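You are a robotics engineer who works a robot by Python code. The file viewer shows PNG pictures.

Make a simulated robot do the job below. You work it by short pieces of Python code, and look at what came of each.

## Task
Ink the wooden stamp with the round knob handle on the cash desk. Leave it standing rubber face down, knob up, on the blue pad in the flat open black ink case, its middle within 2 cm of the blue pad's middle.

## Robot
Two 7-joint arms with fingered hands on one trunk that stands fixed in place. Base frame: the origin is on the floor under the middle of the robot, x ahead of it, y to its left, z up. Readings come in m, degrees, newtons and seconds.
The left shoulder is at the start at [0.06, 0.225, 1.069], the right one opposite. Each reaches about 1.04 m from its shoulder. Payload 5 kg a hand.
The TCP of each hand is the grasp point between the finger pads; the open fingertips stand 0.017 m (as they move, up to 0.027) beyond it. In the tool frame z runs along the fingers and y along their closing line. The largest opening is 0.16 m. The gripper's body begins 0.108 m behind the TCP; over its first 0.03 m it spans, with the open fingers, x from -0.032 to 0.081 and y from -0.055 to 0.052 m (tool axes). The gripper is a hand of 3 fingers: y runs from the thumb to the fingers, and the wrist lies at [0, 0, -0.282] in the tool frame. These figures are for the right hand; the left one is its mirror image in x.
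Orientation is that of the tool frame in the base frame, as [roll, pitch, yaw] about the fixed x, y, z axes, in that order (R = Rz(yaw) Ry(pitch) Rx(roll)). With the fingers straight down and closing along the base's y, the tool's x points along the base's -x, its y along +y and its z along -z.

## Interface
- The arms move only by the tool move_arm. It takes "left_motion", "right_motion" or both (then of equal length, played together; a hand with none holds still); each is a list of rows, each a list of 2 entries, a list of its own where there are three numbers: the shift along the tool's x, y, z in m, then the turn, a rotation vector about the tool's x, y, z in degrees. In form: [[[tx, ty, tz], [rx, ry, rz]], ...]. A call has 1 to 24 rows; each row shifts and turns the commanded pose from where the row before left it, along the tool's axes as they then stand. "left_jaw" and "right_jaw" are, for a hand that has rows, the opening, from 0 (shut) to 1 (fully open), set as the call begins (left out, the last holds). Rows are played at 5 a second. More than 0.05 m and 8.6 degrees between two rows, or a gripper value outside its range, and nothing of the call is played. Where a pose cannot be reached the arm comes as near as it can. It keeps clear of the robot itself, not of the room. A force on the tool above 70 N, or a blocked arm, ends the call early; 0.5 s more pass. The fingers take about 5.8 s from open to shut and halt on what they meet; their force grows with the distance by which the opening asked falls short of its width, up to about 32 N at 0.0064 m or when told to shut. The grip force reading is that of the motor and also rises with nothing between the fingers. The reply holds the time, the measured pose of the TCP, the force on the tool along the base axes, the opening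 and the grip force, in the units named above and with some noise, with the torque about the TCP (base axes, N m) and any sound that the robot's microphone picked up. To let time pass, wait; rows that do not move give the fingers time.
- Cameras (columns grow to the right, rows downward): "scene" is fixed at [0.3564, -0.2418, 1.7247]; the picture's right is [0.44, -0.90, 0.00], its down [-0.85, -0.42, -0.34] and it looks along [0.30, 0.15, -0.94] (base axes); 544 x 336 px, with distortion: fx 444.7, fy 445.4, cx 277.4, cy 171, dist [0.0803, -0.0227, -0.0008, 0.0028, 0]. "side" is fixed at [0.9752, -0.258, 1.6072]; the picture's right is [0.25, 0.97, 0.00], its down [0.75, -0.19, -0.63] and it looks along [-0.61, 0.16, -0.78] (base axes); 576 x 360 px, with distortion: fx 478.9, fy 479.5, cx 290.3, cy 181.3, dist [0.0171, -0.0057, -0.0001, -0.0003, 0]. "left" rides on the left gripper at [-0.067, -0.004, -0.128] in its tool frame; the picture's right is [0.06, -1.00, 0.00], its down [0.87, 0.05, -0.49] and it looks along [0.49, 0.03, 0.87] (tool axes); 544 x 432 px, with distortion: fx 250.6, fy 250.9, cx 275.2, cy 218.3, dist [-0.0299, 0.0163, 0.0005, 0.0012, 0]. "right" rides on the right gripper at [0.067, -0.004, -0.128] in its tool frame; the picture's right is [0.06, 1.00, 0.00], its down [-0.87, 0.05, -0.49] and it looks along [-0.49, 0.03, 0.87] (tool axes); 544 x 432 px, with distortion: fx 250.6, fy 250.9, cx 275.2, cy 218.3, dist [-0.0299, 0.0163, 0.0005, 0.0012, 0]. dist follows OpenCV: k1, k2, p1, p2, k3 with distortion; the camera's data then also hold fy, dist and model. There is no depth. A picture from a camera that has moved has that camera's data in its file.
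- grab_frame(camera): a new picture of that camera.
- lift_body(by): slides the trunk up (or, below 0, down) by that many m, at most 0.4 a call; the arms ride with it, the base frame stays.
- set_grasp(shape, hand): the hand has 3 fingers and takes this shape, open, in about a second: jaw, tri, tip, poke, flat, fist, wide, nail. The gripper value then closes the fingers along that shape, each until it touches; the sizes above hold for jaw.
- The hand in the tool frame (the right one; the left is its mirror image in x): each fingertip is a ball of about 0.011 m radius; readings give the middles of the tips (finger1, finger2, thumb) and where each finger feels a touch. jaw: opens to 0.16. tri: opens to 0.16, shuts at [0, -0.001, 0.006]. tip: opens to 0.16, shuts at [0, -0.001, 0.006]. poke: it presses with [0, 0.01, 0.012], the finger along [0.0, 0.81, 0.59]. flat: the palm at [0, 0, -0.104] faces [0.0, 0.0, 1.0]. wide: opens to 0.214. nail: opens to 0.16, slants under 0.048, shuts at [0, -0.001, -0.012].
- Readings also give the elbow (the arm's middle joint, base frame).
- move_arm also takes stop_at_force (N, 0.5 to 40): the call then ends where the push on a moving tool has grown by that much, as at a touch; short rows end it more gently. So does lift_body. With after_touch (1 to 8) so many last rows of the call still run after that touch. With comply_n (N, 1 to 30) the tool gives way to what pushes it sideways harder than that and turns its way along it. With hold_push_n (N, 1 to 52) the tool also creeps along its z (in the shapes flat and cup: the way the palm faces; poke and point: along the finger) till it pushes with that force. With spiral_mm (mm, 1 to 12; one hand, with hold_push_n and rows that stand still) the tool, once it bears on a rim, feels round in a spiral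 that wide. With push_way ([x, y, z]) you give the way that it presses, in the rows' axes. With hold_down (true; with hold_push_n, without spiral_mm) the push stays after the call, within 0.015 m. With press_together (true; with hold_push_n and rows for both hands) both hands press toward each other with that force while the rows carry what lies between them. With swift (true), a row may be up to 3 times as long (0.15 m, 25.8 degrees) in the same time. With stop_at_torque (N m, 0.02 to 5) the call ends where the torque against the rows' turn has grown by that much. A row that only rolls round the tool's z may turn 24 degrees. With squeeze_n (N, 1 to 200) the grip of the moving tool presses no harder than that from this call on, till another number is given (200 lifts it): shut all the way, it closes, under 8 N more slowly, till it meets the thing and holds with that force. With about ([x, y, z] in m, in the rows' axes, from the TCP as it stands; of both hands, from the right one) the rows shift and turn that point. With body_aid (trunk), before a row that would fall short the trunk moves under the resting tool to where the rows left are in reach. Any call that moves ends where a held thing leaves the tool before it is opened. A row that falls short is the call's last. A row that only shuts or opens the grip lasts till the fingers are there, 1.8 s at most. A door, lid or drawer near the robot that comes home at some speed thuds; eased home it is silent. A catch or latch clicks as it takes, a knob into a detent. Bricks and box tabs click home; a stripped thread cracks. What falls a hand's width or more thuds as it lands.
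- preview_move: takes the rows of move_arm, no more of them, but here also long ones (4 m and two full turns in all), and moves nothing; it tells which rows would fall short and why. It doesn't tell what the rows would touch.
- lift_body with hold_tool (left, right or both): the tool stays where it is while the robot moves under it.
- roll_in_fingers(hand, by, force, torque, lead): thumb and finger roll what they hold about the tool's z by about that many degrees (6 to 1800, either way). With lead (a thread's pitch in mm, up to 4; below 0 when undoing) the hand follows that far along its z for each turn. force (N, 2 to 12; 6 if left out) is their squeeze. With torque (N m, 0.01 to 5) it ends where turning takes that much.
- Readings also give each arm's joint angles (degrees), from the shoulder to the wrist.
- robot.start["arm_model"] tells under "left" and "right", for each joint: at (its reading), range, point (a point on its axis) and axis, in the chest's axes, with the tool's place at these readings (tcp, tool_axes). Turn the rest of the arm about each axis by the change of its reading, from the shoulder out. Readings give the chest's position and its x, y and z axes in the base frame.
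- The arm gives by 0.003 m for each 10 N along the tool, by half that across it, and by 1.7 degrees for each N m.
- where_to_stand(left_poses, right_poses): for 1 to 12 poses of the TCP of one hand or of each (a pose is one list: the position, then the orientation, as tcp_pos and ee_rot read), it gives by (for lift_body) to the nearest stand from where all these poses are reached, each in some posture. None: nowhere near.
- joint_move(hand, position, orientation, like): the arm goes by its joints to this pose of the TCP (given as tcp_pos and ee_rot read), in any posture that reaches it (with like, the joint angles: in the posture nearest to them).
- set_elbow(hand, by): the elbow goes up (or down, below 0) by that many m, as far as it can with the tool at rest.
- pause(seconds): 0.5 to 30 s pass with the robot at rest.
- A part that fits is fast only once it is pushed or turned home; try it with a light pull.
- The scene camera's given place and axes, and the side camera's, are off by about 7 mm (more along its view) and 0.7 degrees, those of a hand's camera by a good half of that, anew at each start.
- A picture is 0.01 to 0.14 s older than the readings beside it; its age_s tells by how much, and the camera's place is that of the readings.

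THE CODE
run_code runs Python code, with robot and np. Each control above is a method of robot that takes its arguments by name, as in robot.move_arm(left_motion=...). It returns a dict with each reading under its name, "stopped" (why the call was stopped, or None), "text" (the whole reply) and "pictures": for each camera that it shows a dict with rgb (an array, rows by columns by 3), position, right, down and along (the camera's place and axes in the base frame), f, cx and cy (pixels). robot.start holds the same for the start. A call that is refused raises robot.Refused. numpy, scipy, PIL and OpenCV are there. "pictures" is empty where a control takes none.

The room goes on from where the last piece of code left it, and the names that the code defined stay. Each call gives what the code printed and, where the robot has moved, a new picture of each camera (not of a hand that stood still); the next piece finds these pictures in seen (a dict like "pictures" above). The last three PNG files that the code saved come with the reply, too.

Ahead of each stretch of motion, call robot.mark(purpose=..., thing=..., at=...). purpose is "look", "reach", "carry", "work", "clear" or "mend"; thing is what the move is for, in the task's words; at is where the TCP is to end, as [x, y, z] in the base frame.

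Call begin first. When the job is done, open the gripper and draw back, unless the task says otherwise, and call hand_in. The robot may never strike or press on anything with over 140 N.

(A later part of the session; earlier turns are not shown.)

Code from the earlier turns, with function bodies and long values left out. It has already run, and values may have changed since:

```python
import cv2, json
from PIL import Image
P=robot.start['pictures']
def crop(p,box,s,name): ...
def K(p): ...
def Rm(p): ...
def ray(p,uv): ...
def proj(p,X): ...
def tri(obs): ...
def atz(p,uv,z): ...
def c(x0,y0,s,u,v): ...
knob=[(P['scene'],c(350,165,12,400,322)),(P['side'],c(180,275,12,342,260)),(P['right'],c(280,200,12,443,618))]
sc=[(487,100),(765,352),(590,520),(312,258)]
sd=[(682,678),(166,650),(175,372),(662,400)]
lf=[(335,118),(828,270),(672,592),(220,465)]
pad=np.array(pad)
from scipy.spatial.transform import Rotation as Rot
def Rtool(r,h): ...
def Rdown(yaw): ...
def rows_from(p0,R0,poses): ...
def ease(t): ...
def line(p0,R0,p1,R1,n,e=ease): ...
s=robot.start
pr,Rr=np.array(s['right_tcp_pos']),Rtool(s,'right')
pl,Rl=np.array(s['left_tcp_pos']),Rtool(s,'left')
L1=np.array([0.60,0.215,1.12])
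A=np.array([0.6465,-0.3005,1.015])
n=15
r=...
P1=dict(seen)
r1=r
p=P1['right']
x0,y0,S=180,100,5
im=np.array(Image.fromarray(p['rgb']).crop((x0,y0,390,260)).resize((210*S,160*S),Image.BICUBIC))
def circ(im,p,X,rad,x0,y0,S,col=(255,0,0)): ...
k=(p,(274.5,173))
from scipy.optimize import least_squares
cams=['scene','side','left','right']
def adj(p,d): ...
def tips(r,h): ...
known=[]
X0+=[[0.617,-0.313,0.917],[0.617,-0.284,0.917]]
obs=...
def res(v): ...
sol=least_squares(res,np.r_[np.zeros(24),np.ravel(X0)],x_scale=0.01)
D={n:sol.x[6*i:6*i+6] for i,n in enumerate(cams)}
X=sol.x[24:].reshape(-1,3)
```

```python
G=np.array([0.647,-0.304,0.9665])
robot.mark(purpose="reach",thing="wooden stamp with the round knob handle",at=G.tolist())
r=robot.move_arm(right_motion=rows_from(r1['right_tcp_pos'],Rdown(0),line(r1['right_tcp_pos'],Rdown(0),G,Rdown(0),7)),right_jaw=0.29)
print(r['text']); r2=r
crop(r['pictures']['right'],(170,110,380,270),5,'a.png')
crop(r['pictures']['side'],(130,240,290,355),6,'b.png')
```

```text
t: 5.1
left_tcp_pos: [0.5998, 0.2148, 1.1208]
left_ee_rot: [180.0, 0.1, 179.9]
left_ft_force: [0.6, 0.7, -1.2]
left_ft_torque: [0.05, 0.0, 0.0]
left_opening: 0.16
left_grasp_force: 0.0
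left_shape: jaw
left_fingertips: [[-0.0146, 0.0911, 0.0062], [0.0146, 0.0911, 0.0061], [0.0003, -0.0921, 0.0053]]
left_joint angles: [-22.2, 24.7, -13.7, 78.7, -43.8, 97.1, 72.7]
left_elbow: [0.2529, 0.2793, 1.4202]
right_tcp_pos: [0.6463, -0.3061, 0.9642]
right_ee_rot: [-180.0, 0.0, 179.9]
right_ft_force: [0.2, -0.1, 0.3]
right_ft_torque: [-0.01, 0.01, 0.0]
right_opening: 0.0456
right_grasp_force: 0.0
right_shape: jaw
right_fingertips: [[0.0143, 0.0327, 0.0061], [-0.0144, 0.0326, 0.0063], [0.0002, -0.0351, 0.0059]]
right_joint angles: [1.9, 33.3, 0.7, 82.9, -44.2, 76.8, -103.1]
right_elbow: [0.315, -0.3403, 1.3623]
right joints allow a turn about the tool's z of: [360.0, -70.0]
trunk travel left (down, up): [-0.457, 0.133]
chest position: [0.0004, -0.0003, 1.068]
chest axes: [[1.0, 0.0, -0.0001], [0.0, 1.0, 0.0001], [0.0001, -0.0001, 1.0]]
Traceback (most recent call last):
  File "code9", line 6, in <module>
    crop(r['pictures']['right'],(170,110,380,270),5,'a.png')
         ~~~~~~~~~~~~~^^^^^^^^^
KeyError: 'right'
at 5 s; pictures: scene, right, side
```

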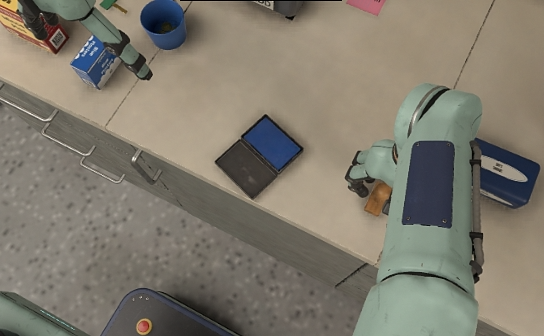

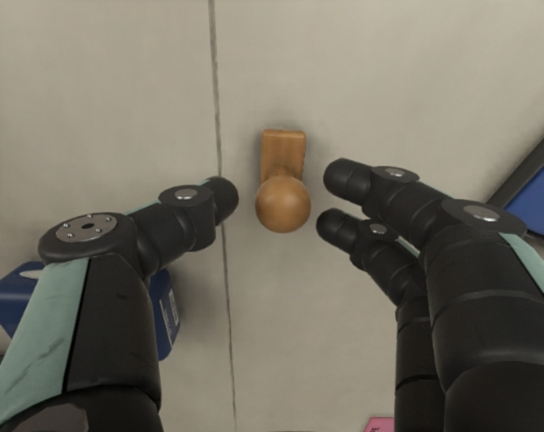

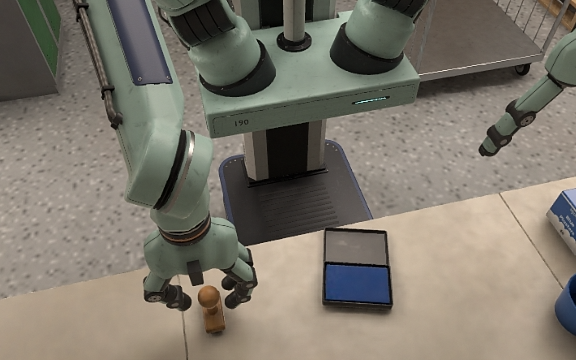

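```python
P2=dict(seen)
p=adj(P2['right'],D['right'])
x0,y0,S=180,110,5
im=np.array(Image.fromarray(p['rgb']).crop((x0,y0,390,270)).resize((210*S,160*S),Image.BICUBIC))
for T in tips(r2,'right'): circ(im,p,T,0.011,x0,y0,S)
circ(im,p,X[0],0.0157,x0,y0,S,(0,255,0))
Image.fromarray(im).save('a.png')
p=adj(P2['side'],D['side'])
x0,y0,S=140,255,8
im=np.array(Image.fromarray(p['rgb']).crop((x0,y0,270,345)).resize((130*S,90*S),Image.BICUBIC))
for T in tips(r2,'right'): circ(im,p,T,0.011,x0,y0,S)
circ(im,p,X[0],0.0157,x0,y0,S,(0,255,0))
Image.fromarray(im).save('b.png')
print(P2['right']['position'])
```

```text
[ 0.5799 -0.3081  1.0915]
at 5 s; pictures: a.png, b.png
```

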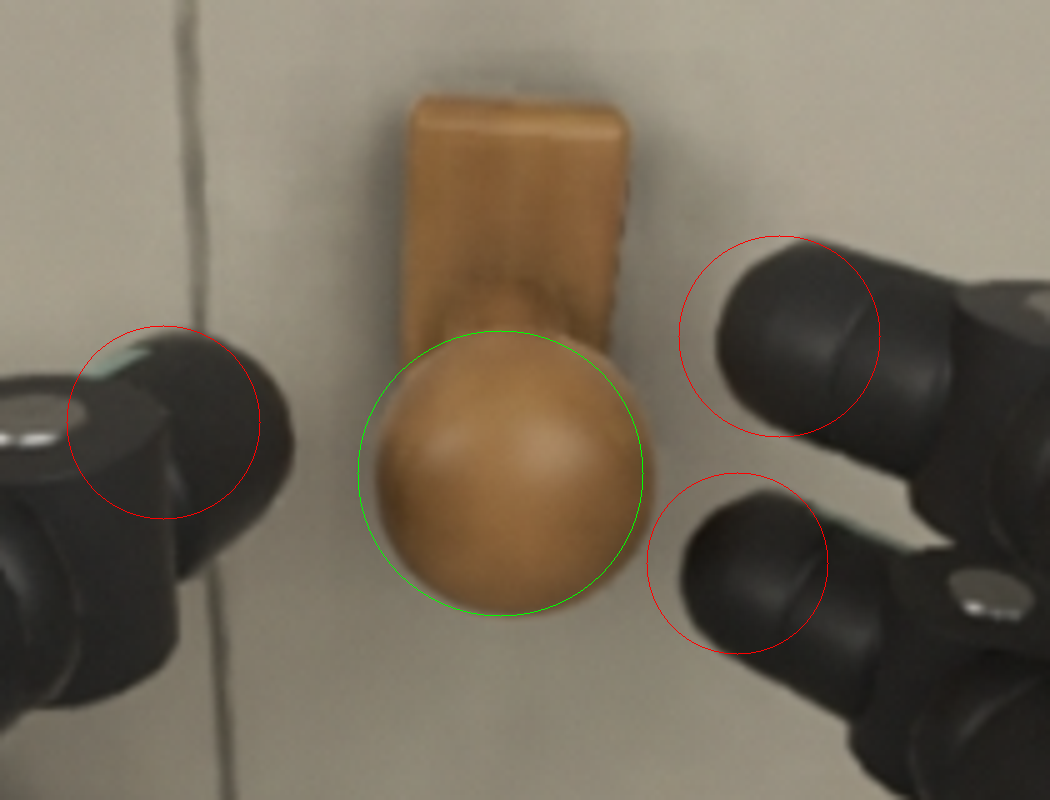

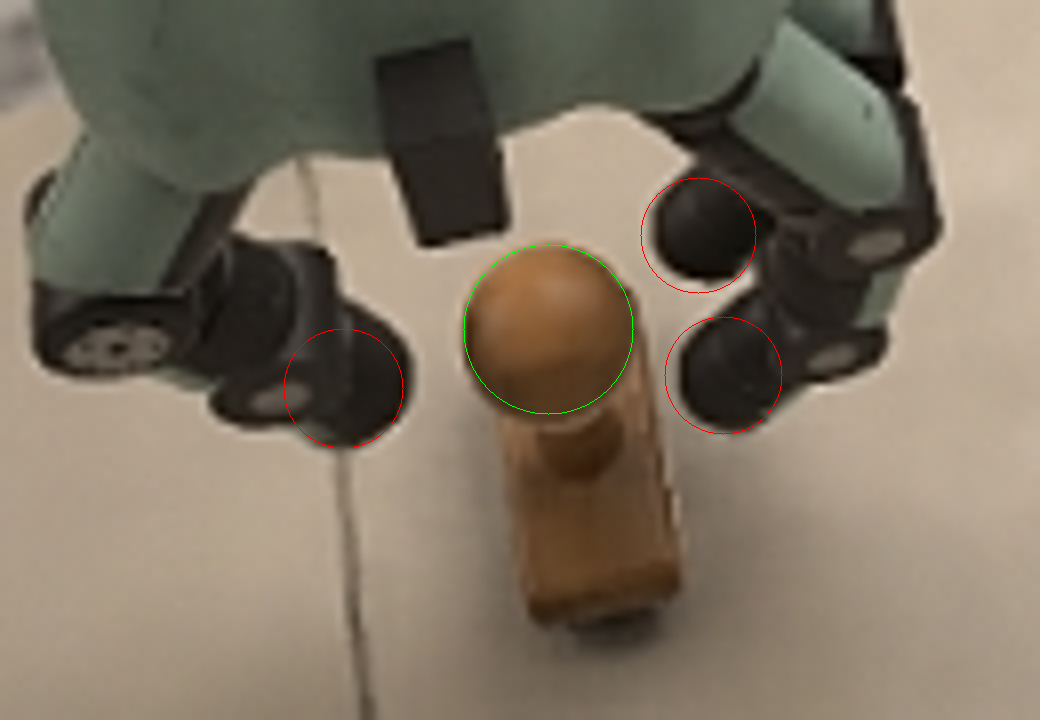

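```python
Z=[[0,0,0],[0,0,0]]
r=robot.move_arm(right_motion=[[[-0.0005,0,-0.002],[0,0,0]]]+[Z]*6,right_jaw=0,squeeze_n=14)
print(r['text']); r3=r
pR=robot.grab_frame(camera='right')['pictures']['right'];pS=robot.grab_frame(camera='side')['pictures']['side']
crop(pR,(180,110,390,270),5,'a.png');crop(pS,(140,255,270,345),8,'b.png')
```

```text
t: 6.8
left_tcp_pos: [0.5999, 0.2149, 1.1207]
left_ee_rot: [180.0, 0.1, 179.9]
left_ft_force: [-0.1, 0.3, 0.0]
left_mean force: [0.03, 0.08, 0.01]
left_ft_torque: [-0.03, 0.04, 0.02]
left_opening: 0.16
left_grasp_force: 0.1
left_shape: jaw
left_fingertips: [[-0.0146, 0.0911, 0.0062], [0.0146, 0.0911, 0.0061], [0.0003, -0.0921, 0.0053]]
left_joint angles: [-22.2, 24.7, -13.7, 78.7, -43.8, 97.1, 72.7]
left_elbow: [0.2529, 0.2793, 1.4202]
right_tcp_pos: [0.6476, -0.3052, 0.9652]
right_ee_rot: [-180.0, 0.0, 179.9]
right_ft_force: [0.1, 0.4, 0.4]
right_mean force: [-0.13, -0.13, 0.12]
right_ft_torque: [0.02, 0.01, -0.02]
right_opening: 0.0218
right_grasp_force: 14.0
right_shape: jaw
right_fingertips: [[0.0153, 0.0208, 0.006], [-0.0144, 0.0223, 0.0063], [0.0, -0.0221, 0.0047]]
right_touch: [[0.0095, 0.0149, 0.006], [-0.0097, 0.0159, 0.0063], [-0.001, -0.0137, 0.0063]]
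right_joint angles: [1.8, 33.2, 0.6, 82.8, -44.3, 77.1, -103.2]
right_elbow: [0.3113, -0.3411, 1.3647]
right joints allow a turn about the tool's z of: [360.0, -70.0]
trunk travel left (down, up): [-0.457, 0.133]
chest position: [0.0005, -0.0002, 1.068]
chest axes: [[1.0, 0.0, -0.0002], [0.0, 1.0, 0.0], [0.0002, 0.0, 1.0]]
at 7 s; pictures: scene, right, side, a.png, b.png
```

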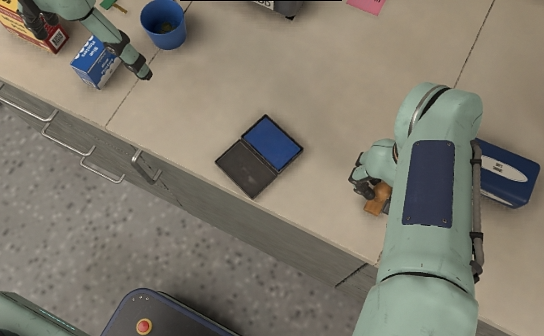

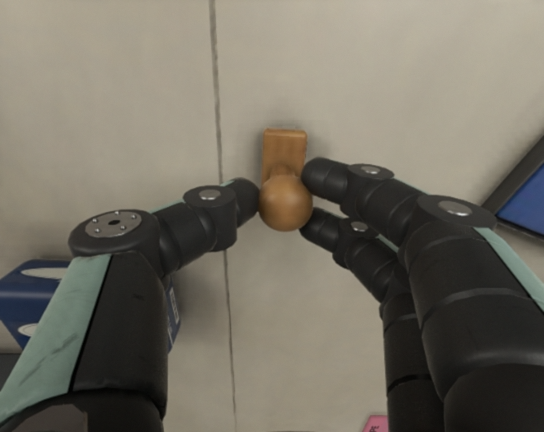

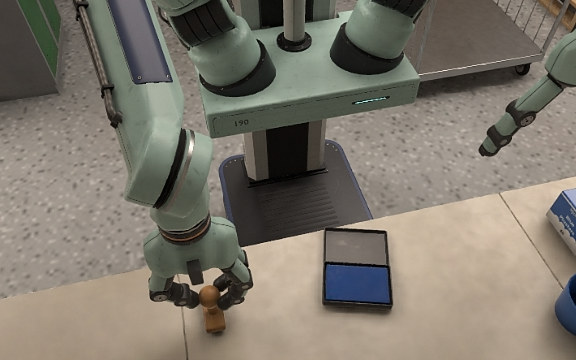

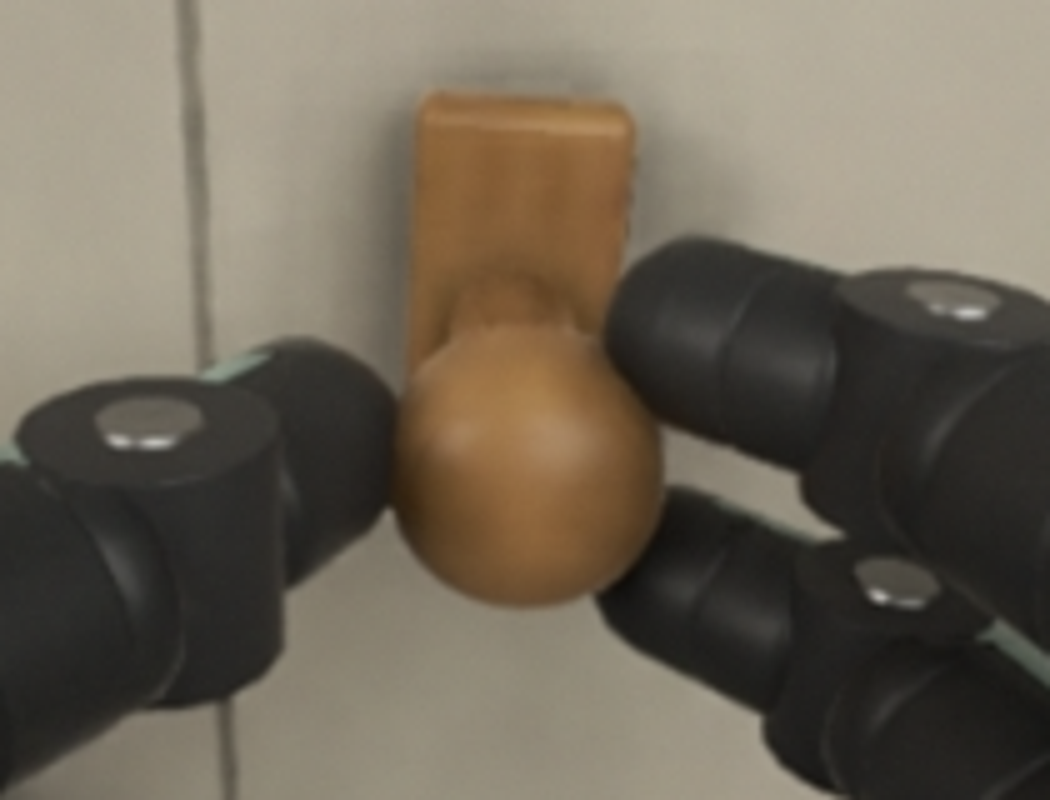

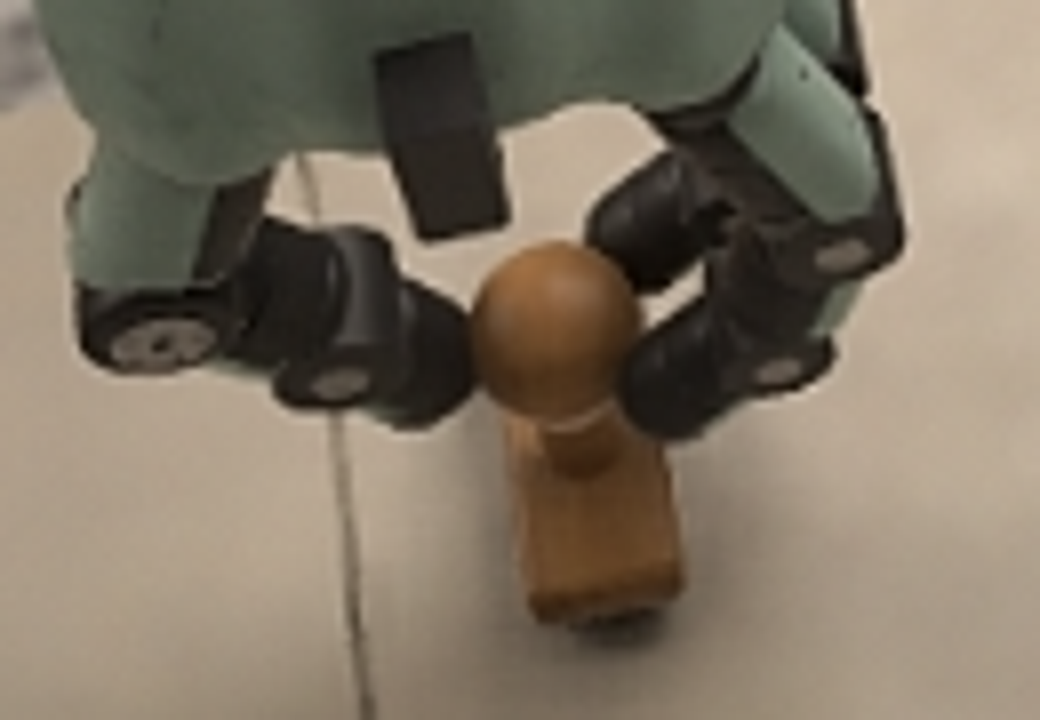

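```python
padc=np.array([0.659,-0.072,0.914]); YAW=72
off=Rdown(YAW)@np.array([-0.001,0.002,0])
p0=np.array(r3['right_tcp_pos']); E=np.array([padc[0]-off[0],padc[1]-off[1],0.997])
B=[p0,p0+[0,0,0.095],E+[0,0,0.05],E]
n=22;poses=[]
for i in range(1,n+1):
    t=ease(i/n)
    q=(1-t)**3*B[0]+3*(1-t)**2*t*B[1]+3*(1-t)*t*t*B[2]+t**3*B[3]
    poses.append((q,Rdown(YAW*(3*t*t-2*t**3))))
rows=rows_from(p0,Rdown(0),poses)
print(max(np.linalg.norm(a) for a,b in rows),max(np.linalg.norm(b) for a,b in rows))
pv=robot.preview_move(right_motion=rows)['text'];print(pv)
if 'every row is in reach' in pv:
    robot.mark(purpose="carry",thing="wooden stamp to the blue pad in the ink case",at=[E[0],E[1],0.979])
    r=robot.move_arm(right_motion=rows);print(r['text']);r4=r
    pR=robot.grab_frame(camera='right')['pictures']['right'];pS=robot.grab_frame(camera='side')['pictures']['side']
    crop(pR,(180,80,390,270),5,'a.png');crop(pS,(290,215,430,330),7,'b.png')
```

```text
0.02468624753932108 7.633118508576534
every row is in reach
right fingertips at the last pose, as now bent (base frame): [[0.636, -0.08, 0.993], [0.644, -0.051, 0.993], [0.681, -0.079, 0.994]]
t: 9.8
left_tcp_pos: [0.5999, 0.2155, 1.1205]
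left_ee_rot: [180.0, 0.1, 179.9]
left_ft_force: [0.6, 1.3, 0.2]
left_ft_torque: [-0.02, 0.01, 0.01]
left_opening: 0.16
left_grasp_force: 0.0
left_shape: jaw
left_fingertips: [[-0.0146, 0.0911, 0.0062], [0.0146, 0.0911, 0.0061], [0.0003, -0.0921, 0.0053]]
left_joint angles: [-22.2, 24.7, -13.7, 78.7, -43.8, 97.1, 72.7]
left_elbow: [0.2529, 0.2793, 1.4202]
right_tcp_pos: [0.6573, -0.1413, 1.0368]
right_ee_rot: [-179.8, -0.3, -129.2]
right_ft_force: [-0.2, -0.7, -0.2]
right_ft_torque: [-0.03, 0.04, 0.02]
right_opening: 0.0067
right_grasp_force: 0.2
right_shape: jaw
right_fingertips: [[0.0155, 0.0147, 0.0058], [-0.0149, 0.016, 0.0071], [0.0, -0.0155, 0.0043]]
right_joint angles: [-9.5, 37.9, 10.1, 73.3, -53.8, 92.5, -142.8]
right_elbow: [0.3317, -0.2772, 1.3636]
right joints allow a turn about the tool's z of: [360.0, -30.0]
trunk travel left (down, up): [-0.457, 0.133]
chest position: [0.0005, 0.0002, 1.068]
chest axes: [[1.0, 0.0, -0.0002], [0.0, 1.0, -0.0004], [0.0002, 0.0004, 1.0]]
heard: thud
stopped in row 14 (right hand): the held thing left the tool; the commanded pose is now the measured one
at 10 s; pictures: scene, right, side, a.png, b.png
```

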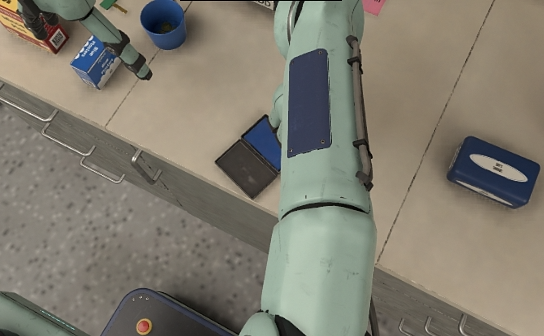

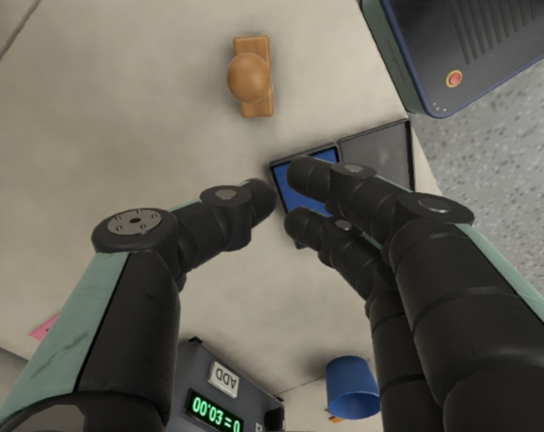

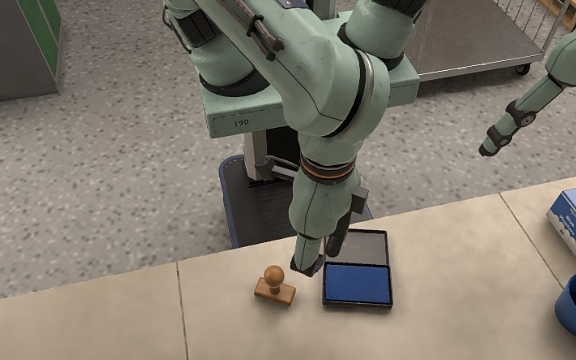

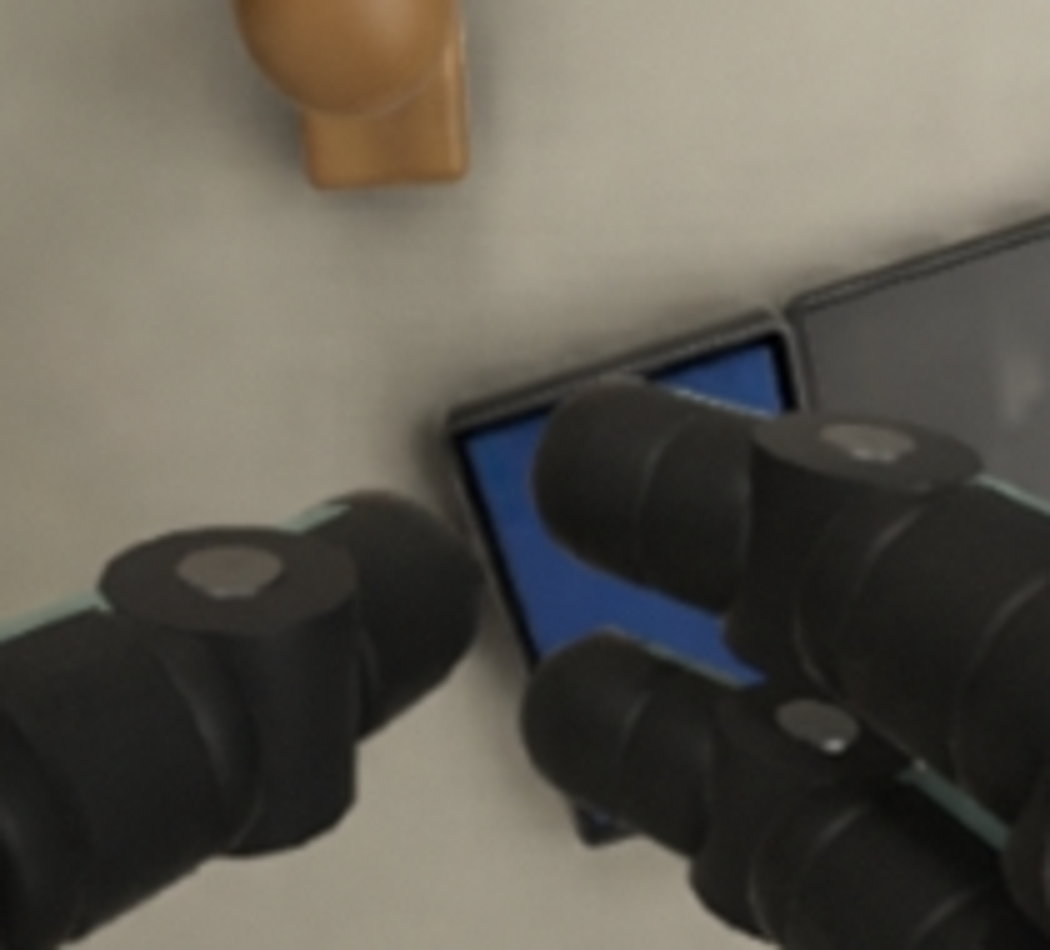

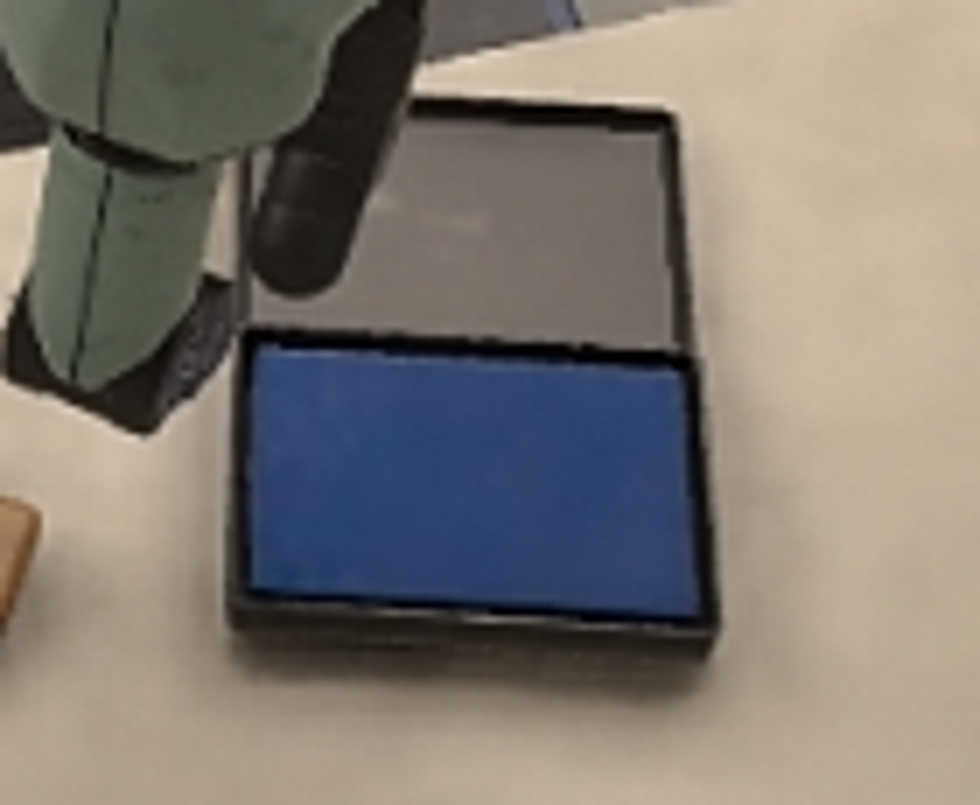

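```python
P4=dict(seen)
crop(P4['right'],(205,25,305,125),9,'a.png');crop(P4['side'],(240,250,310,320),12,'b.png')
print(P4['right']['position'],P4['right']['age_s'])
g=robot.grab_frame(camera='left');print(g['text']);crop(g['pictures']['left'],(0,0,544,432),2,'c.png')
```

```text
[ 0.6177 -0.195   1.1648] 0.029
taken
at 10 s; pictures: a.png, b.png, c.png
```

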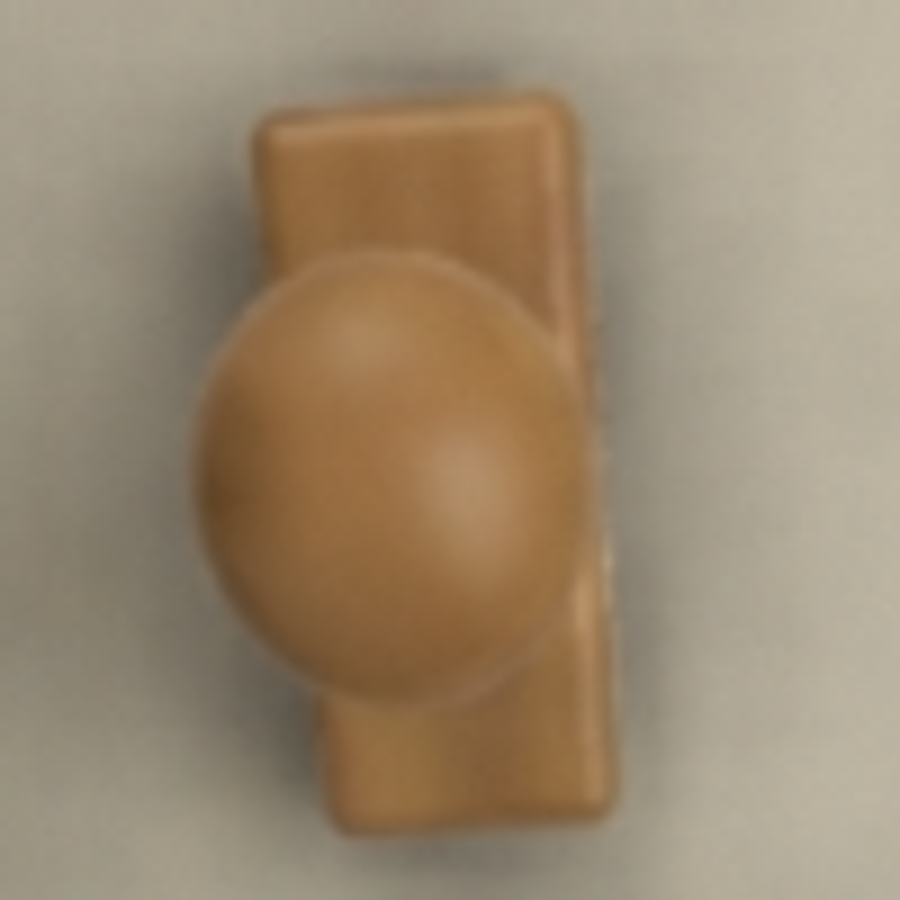

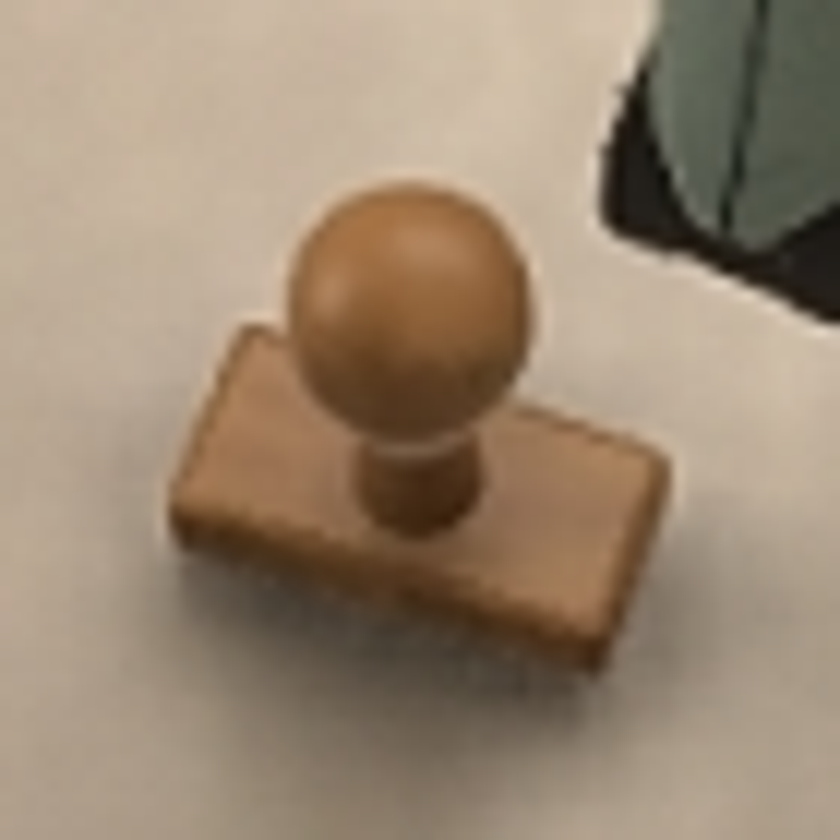

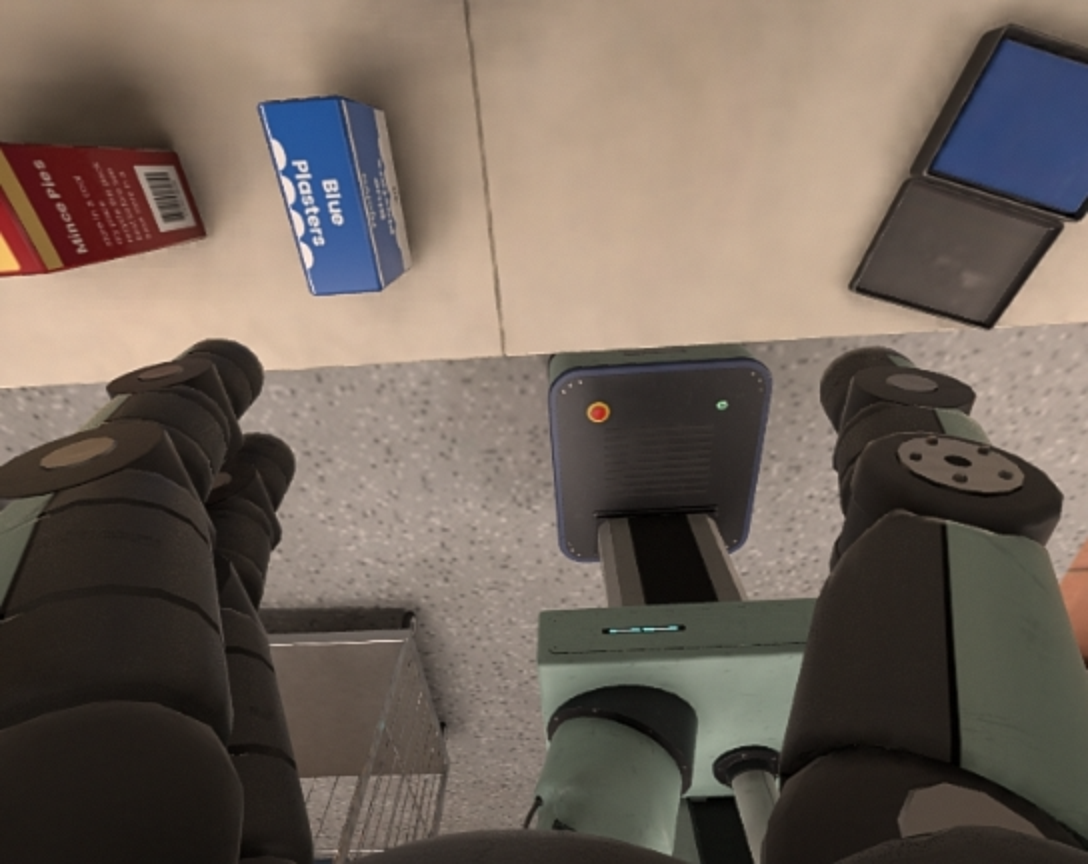

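```python
obsB=list(obs);XB=[list(x) for x in X]
obsB+=[('right',P2['right'],c(180,110,5,514,476),0)]
XB+=[[0.645,-0.2,0.962]]  #7 new knob
obsB+=[('right',P4['right'],c(205,25,9,395,485),7),('side',P4['side'],c(240,250,12,411,310),7)]
# block top corners 8..11
for a,b in [((255,118),(172,505)),((565,98),(245,322)),((605,818),(672,455)),((335,838),(602,650))]:
    XB.append([0.645,-0.2,0.918]);i=len(XB)-1
    obsB+=[('right',P4['right'],c(205,25,9,*a),i),('side',P4['side'],c(240,250,12,*b),i)]
obsB+=[('right',P4['right'],c(180,80,5,463,440),2),('right',P4['right'],c(180,80,5,768,343),3)]
knownB=list(known)
for T,uv in zip(tips(r2,'right'),[(808,342),(765,577),(192,435)]): knownB.append(('right',P2['right'],T,c(180,110,5,*uv),2.5))
for T,uv in zip(tips(r2,'right'),[(705,228),(735,375),(345,378)]): knownB.append(('side',P2['side'],T,c(140,255,8,*uv),1.0))
def resB(v,kn):
    D={n:v[6*i:6*i+6] for i,n in enumerate(cams)};X=v[24:].reshape(-1,3);o=[]
    for n in cams:
        k=1 if n in('scene','side') else .55
        o+=list(D[n][:3]/(np.array([.005,.005,.008])*k))+list(D[n][3:]/(np.radians(.5)*k))
    for n,p,Xk,uv,sg in kn: o+=list((proj(adj(p,D[n]),Xk)-uv)/sg)
    for n,p,uv,i in obsB: o+=list((proj(adj(p,D[n]),X[i])-uv)/(1.2 if n=='right' else .7))
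    o.append((X[0,2]-X[7,2])/0.0003)
    for i in(6,8,9,10,11): o.append((X[i,2]-X[5,2])/0.001)
    for i in(2,3,4): o.append((X[i,2]-X[1,2])/0.0005)
    return np.array(o)
for kn in ([],knownB):
    sol=least_squares(resB,np.r_[np.zeros(24),np.ravel(XB)],x_scale=0.01,args=(kn,))
    DB={n:sol.x[6*i:6*i+6] for i,n in enumerate(cams)};Y=sol.x[24:].reshape(-1,3)
    print(DB);print(Y,'pad',Y[1:5].mean(0),'block',Y[8:12].mean(0),np.abs(sol.fun).max())
    d=Y[10]+Y[11]-Y[8]-Y[9];print('yaw',np.degrees(np.arctan2(d[1],d[0])),np.linalg.norm(d)/2)
```

```text
{'scene': array([-0.0019,  0.0003, -0.0077,  0.0033,  0.0062,  0.0131]), 'side': array([-0.0015, -0.0003, -0.0036, -0.0007,  0.0034, -0.0006]), 'left': array([ 0.0011,  0.0021,  0.0016,  0.0019, -0.0014,  0.0019]), 'right': array([-0.0011,  0.0024,  0.0085,  0.0014,  0.0033, -0.0032])}
[[ 0.6465 -0.3022  0.9628]
 [ 0.7025 -0.0338  0.9139]
 [ 0.6722 -0.1284  0.9139]
 [ 0.6128 -0.11    0.9141]
 [ 0.6427 -0.0143  0.9135]
 [ 0.6181 -0.3169  0.9167]
 [ 0.6178 -0.2882  0.9167]
 [ 0.6378 -0.202   0.9628]
 [ 0.6336 -0.2344  0.9167]
 [ 0.6104 -0.2194  0.9168]
 [ 0.6429 -0.1692  0.9167]
 [ 0.6665 -0.1842  0.9165]] pad [ 0.6576 -0.0716  0.9138] block [ 0.6383 -0.2018  0.9167] 1.9373107918714887
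yaw 56.93949525096654 0.05987761465022958
{'scene': array([-0.0017,  0.0001, -0.0112,  0.0026,  0.0055,  0.0119]), 'side': array([ 0.001 , -0.0002, -0.0094, -0.0012,  0.007 , -0.0029]), 'left': array([ 0.0013,  0.0015,  0.0002,  0.0014, -0.0012,  0.002 ]), 'right': array([-0.0021,  0.0037,  0.0062,  0.0012,  0.0055, -0.0036])}
[[ 0.6474 -0.3035  0.9635]
 [ 0.7039 -0.0341  0.9145]
 [ 0.6735 -0.1289  0.9144]
 [ 0.6137 -0.1103  0.9147]
 [ 0.644  -0.0145  0.9141]
 [ 0.6185 -0.3183  0.9176]
 [ 0.6182 -0.2894  0.9176]
 [ 0.639  -0.2029  0.9635]
 [ 0.6347 -0.2356  0.9176]
 [ 0.6114 -0.2205  0.9177]
 [ 0.6441 -0.17    0.9176]
 [ 0.6679 -0.1851  0.9174]] pad [ 0.6588 -0.072   0.9144] block [ 0.6395 -0.2028  0.9176] 1.9576722162057933
yaw 56.848289345751134 0.060286358656788205
at 10 s; pictures: none, as the robot has not moved
```

```python
GY=54
kn=np.array([0.640,-0.2035,0.9635])
G=kn-Rdown(GY)@np.array([0,0.0025,0]);G[2]=0.9575
p0=np.array(r4['right_tcp_pos']);R0=Rtool(r4,'right')
def bez(B,t): return (1-t)**3*B[0]+3*(1-t)**2*t*B[1]+3*(1-t)*t*t*B[2]+t**3*B[3]
B=[p0,np.r_[G[:2],1.037],np.r_[G[:2],1.03],G]
n=16;ln=line(p0,R0,G,Rdown(GY),n)
poses=[(bez(B,ease(i/n)),ln[i-1][1]) for i in range(1,n+1)]
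robot.mark(purpose="mend",thing="wooden stamp, to grip it again under its knob",at=G.tolist())
r=robot.move_arm(right_motion=rows_from(p0,R0,poses),right_jaw=0.31);print(G,r['text']);r5=r
pR=robot.grab_frame(camera='right')['pictures']['right'];pS=robot.grab_frame(camera='side')['pictures']['side']
crop(pR,(180,110,390,270),5,'a.png');crop(pS,(210,230,340,320),8,'b.png')
```

```text
[ 0.642  -0.205   0.9575] t: 13.4
left_tcp_pos: [0.5999, 0.2148, 1.1207]
left_ee_rot: [180.0, 0.1, 179.9]
left_ft_force: [-0.7, -0.6, 0.2]
left_ft_torque: [-0.04, -0.01, -0.03]
left_opening: 0.16
left_grasp_force: 0.1
left_shape: jaw
left_fingertips: [[-0.0146, 0.0911, 0.0062], [0.0146, 0.0911, 0.0061], [0.0003, -0.0921, 0.0053]]
left_joint angles: [-22.2, 24.7, -13.7, 78.7, -43.8, 97.1, 72.7]
left_elbow: [0.2529, 0.2793, 1.4202]
right_tcp_pos: [0.6418, -0.2061, 0.9571]
right_ee_rot: [-179.8, -0.3, -126.2]
right_ft_force: [0.2, -0.5, 1.4]
right_ft_torque: [-0.01, -0.01, 0.01]
right_opening: 0.0483
right_grasp_force: 0.0
right_shape: jaw
right_fingertips: [[0.0146, 0.034, 0.0063], [-0.0148, 0.034, 0.0068], [-0.0006, -0.0366, 0.0049]]
right_joint angles: [-0.9, 36.0, 10.1, 85.9, -50.5, 77.0, -142.2]
right_elbow: [0.3273, -0.3176, 1.3595]
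right joints allow a turn about the tool's z of: [360.0, -30.0]
trunk travel left (down, up): [-0.457, 0.133]
chest position: [0.0005, -0.0003, 1.068]
chest axes: [[1.0, 0.0, -0.0002], [0.0, 1.0, 0.0001], [0.0002, -0.0001, 1.0]]
at 13 s; pictures: scene, right, side, a.png, b.png
```

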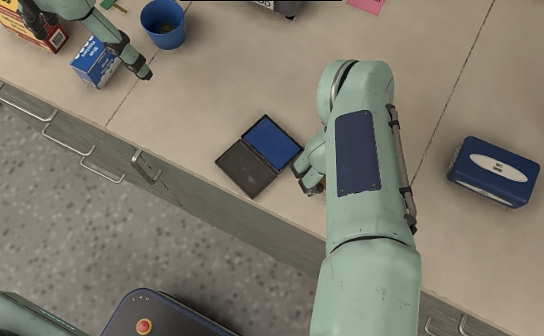

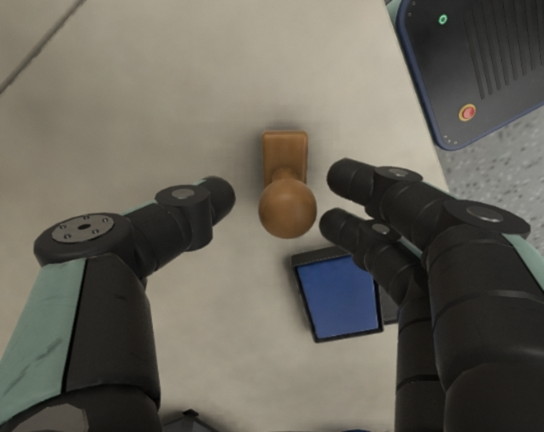

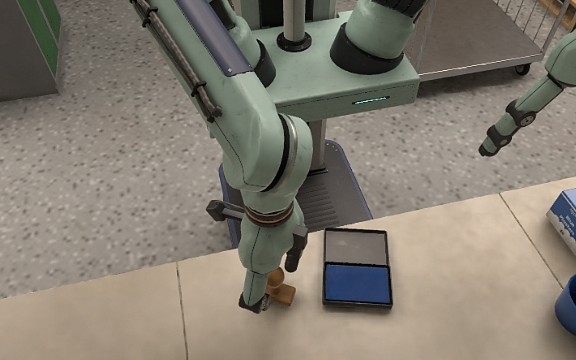

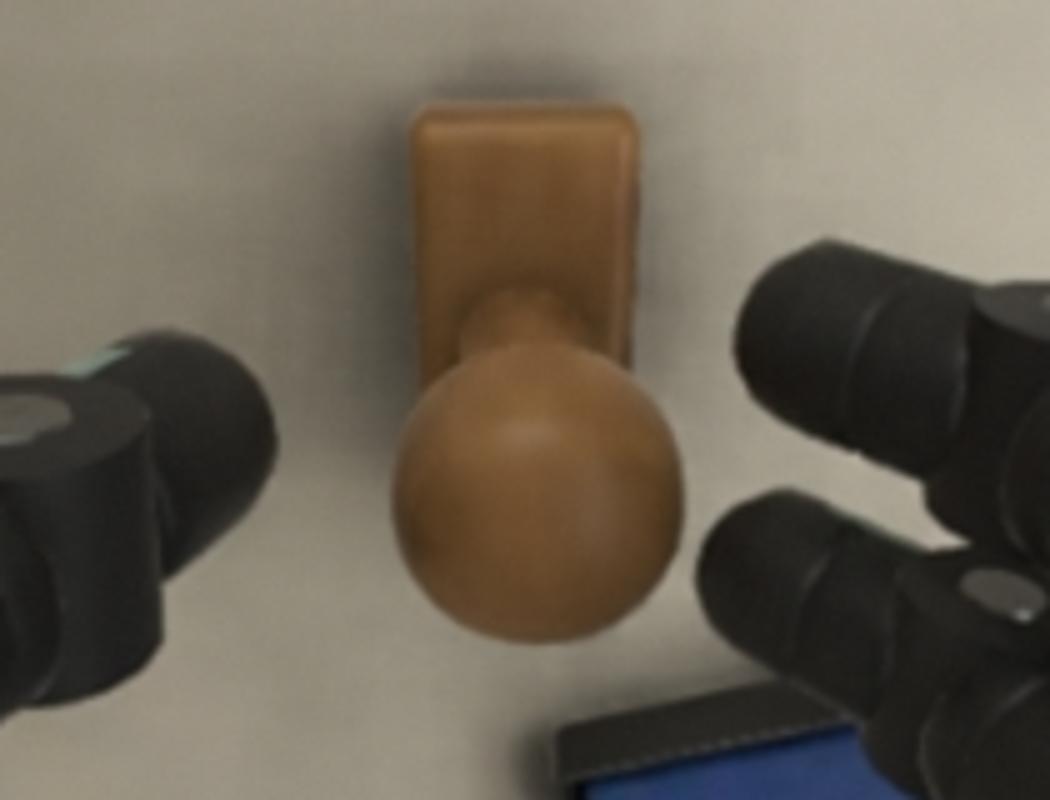

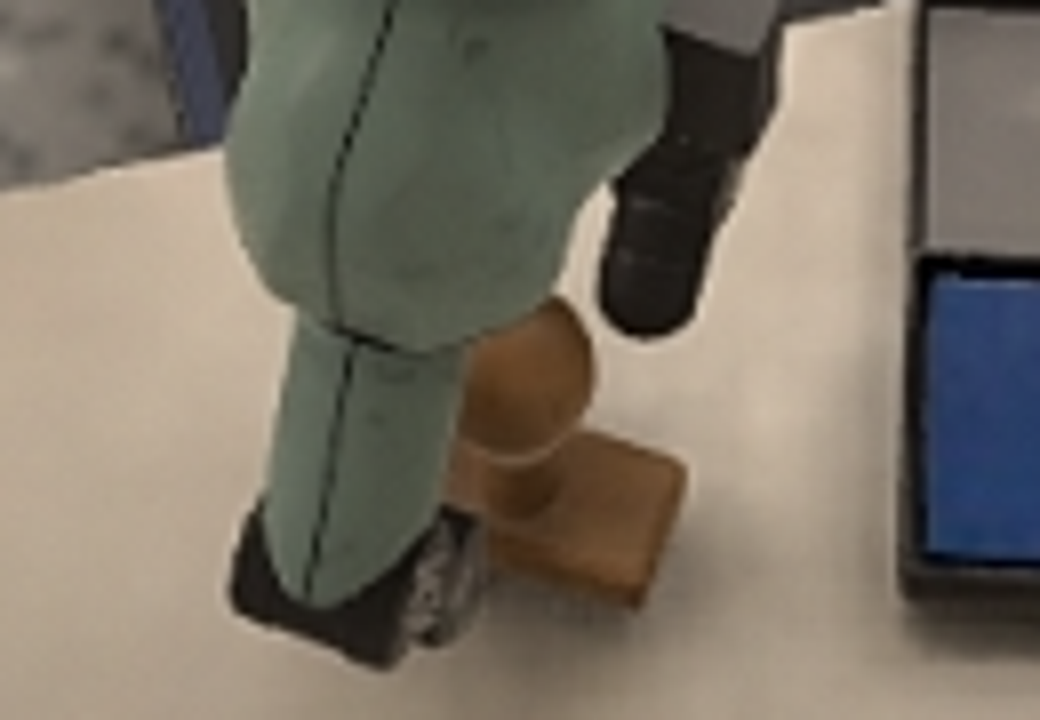

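```python
r=robot.move_arm(right_motion=[[[0,0.001,0],[0,0,0]]]+[Z]*7,right_jaw=0,squeeze_n=12)
def show(r): print('\n'.join(l for l in r['text'].split('\n') if not l.startswith(('left','chest','trunk'))))
show(r); r6=r
pR=robot.grab_frame(camera='right')['pictures']['right'];pS=robot.grab_frame(camera='side')['pictures']['side']
crop(pR,(180,110,390,270),5,'a.png');crop(pS,(210,230,340,320),8,'b.png')
```

```text
t: 15.3
right_tcp_pos: [0.6426, -0.205, 0.9573]
right_ee_rot: [-179.9, -0.3, -125.8]
right_ft_force: [-0.5, -0.1, -0.2]
right_mean force: [0.1, 0.14, -0.05]
right_ft_torque: [-0.02, 0.01, 0.01]
right_opening: 0.0169
right_grasp_force: 9.2
right_shape: jaw
right_fingertips: [[0.0151, 0.0183, 0.006], [-0.0153, 0.0164, 0.0072], [0.0007, -0.0198, 0.0049]]
right_touch: [[0.0088, 0.0134, 0.0028], [-0.0102, 0.0119, 0.0041], [0.0004, -0.0107, 0.0012]]
right_joint angles: [-0.9, 36.0, 10.2, 86.0, -50.6, 77.0, -142.5]
right_elbow: [0.3273, -0.3176, 1.3595]
right joints allow a turn about the tool's z of: [360.0, -30.0]
at 15 s; pictures: scene, right, side, a.png, b.png
```

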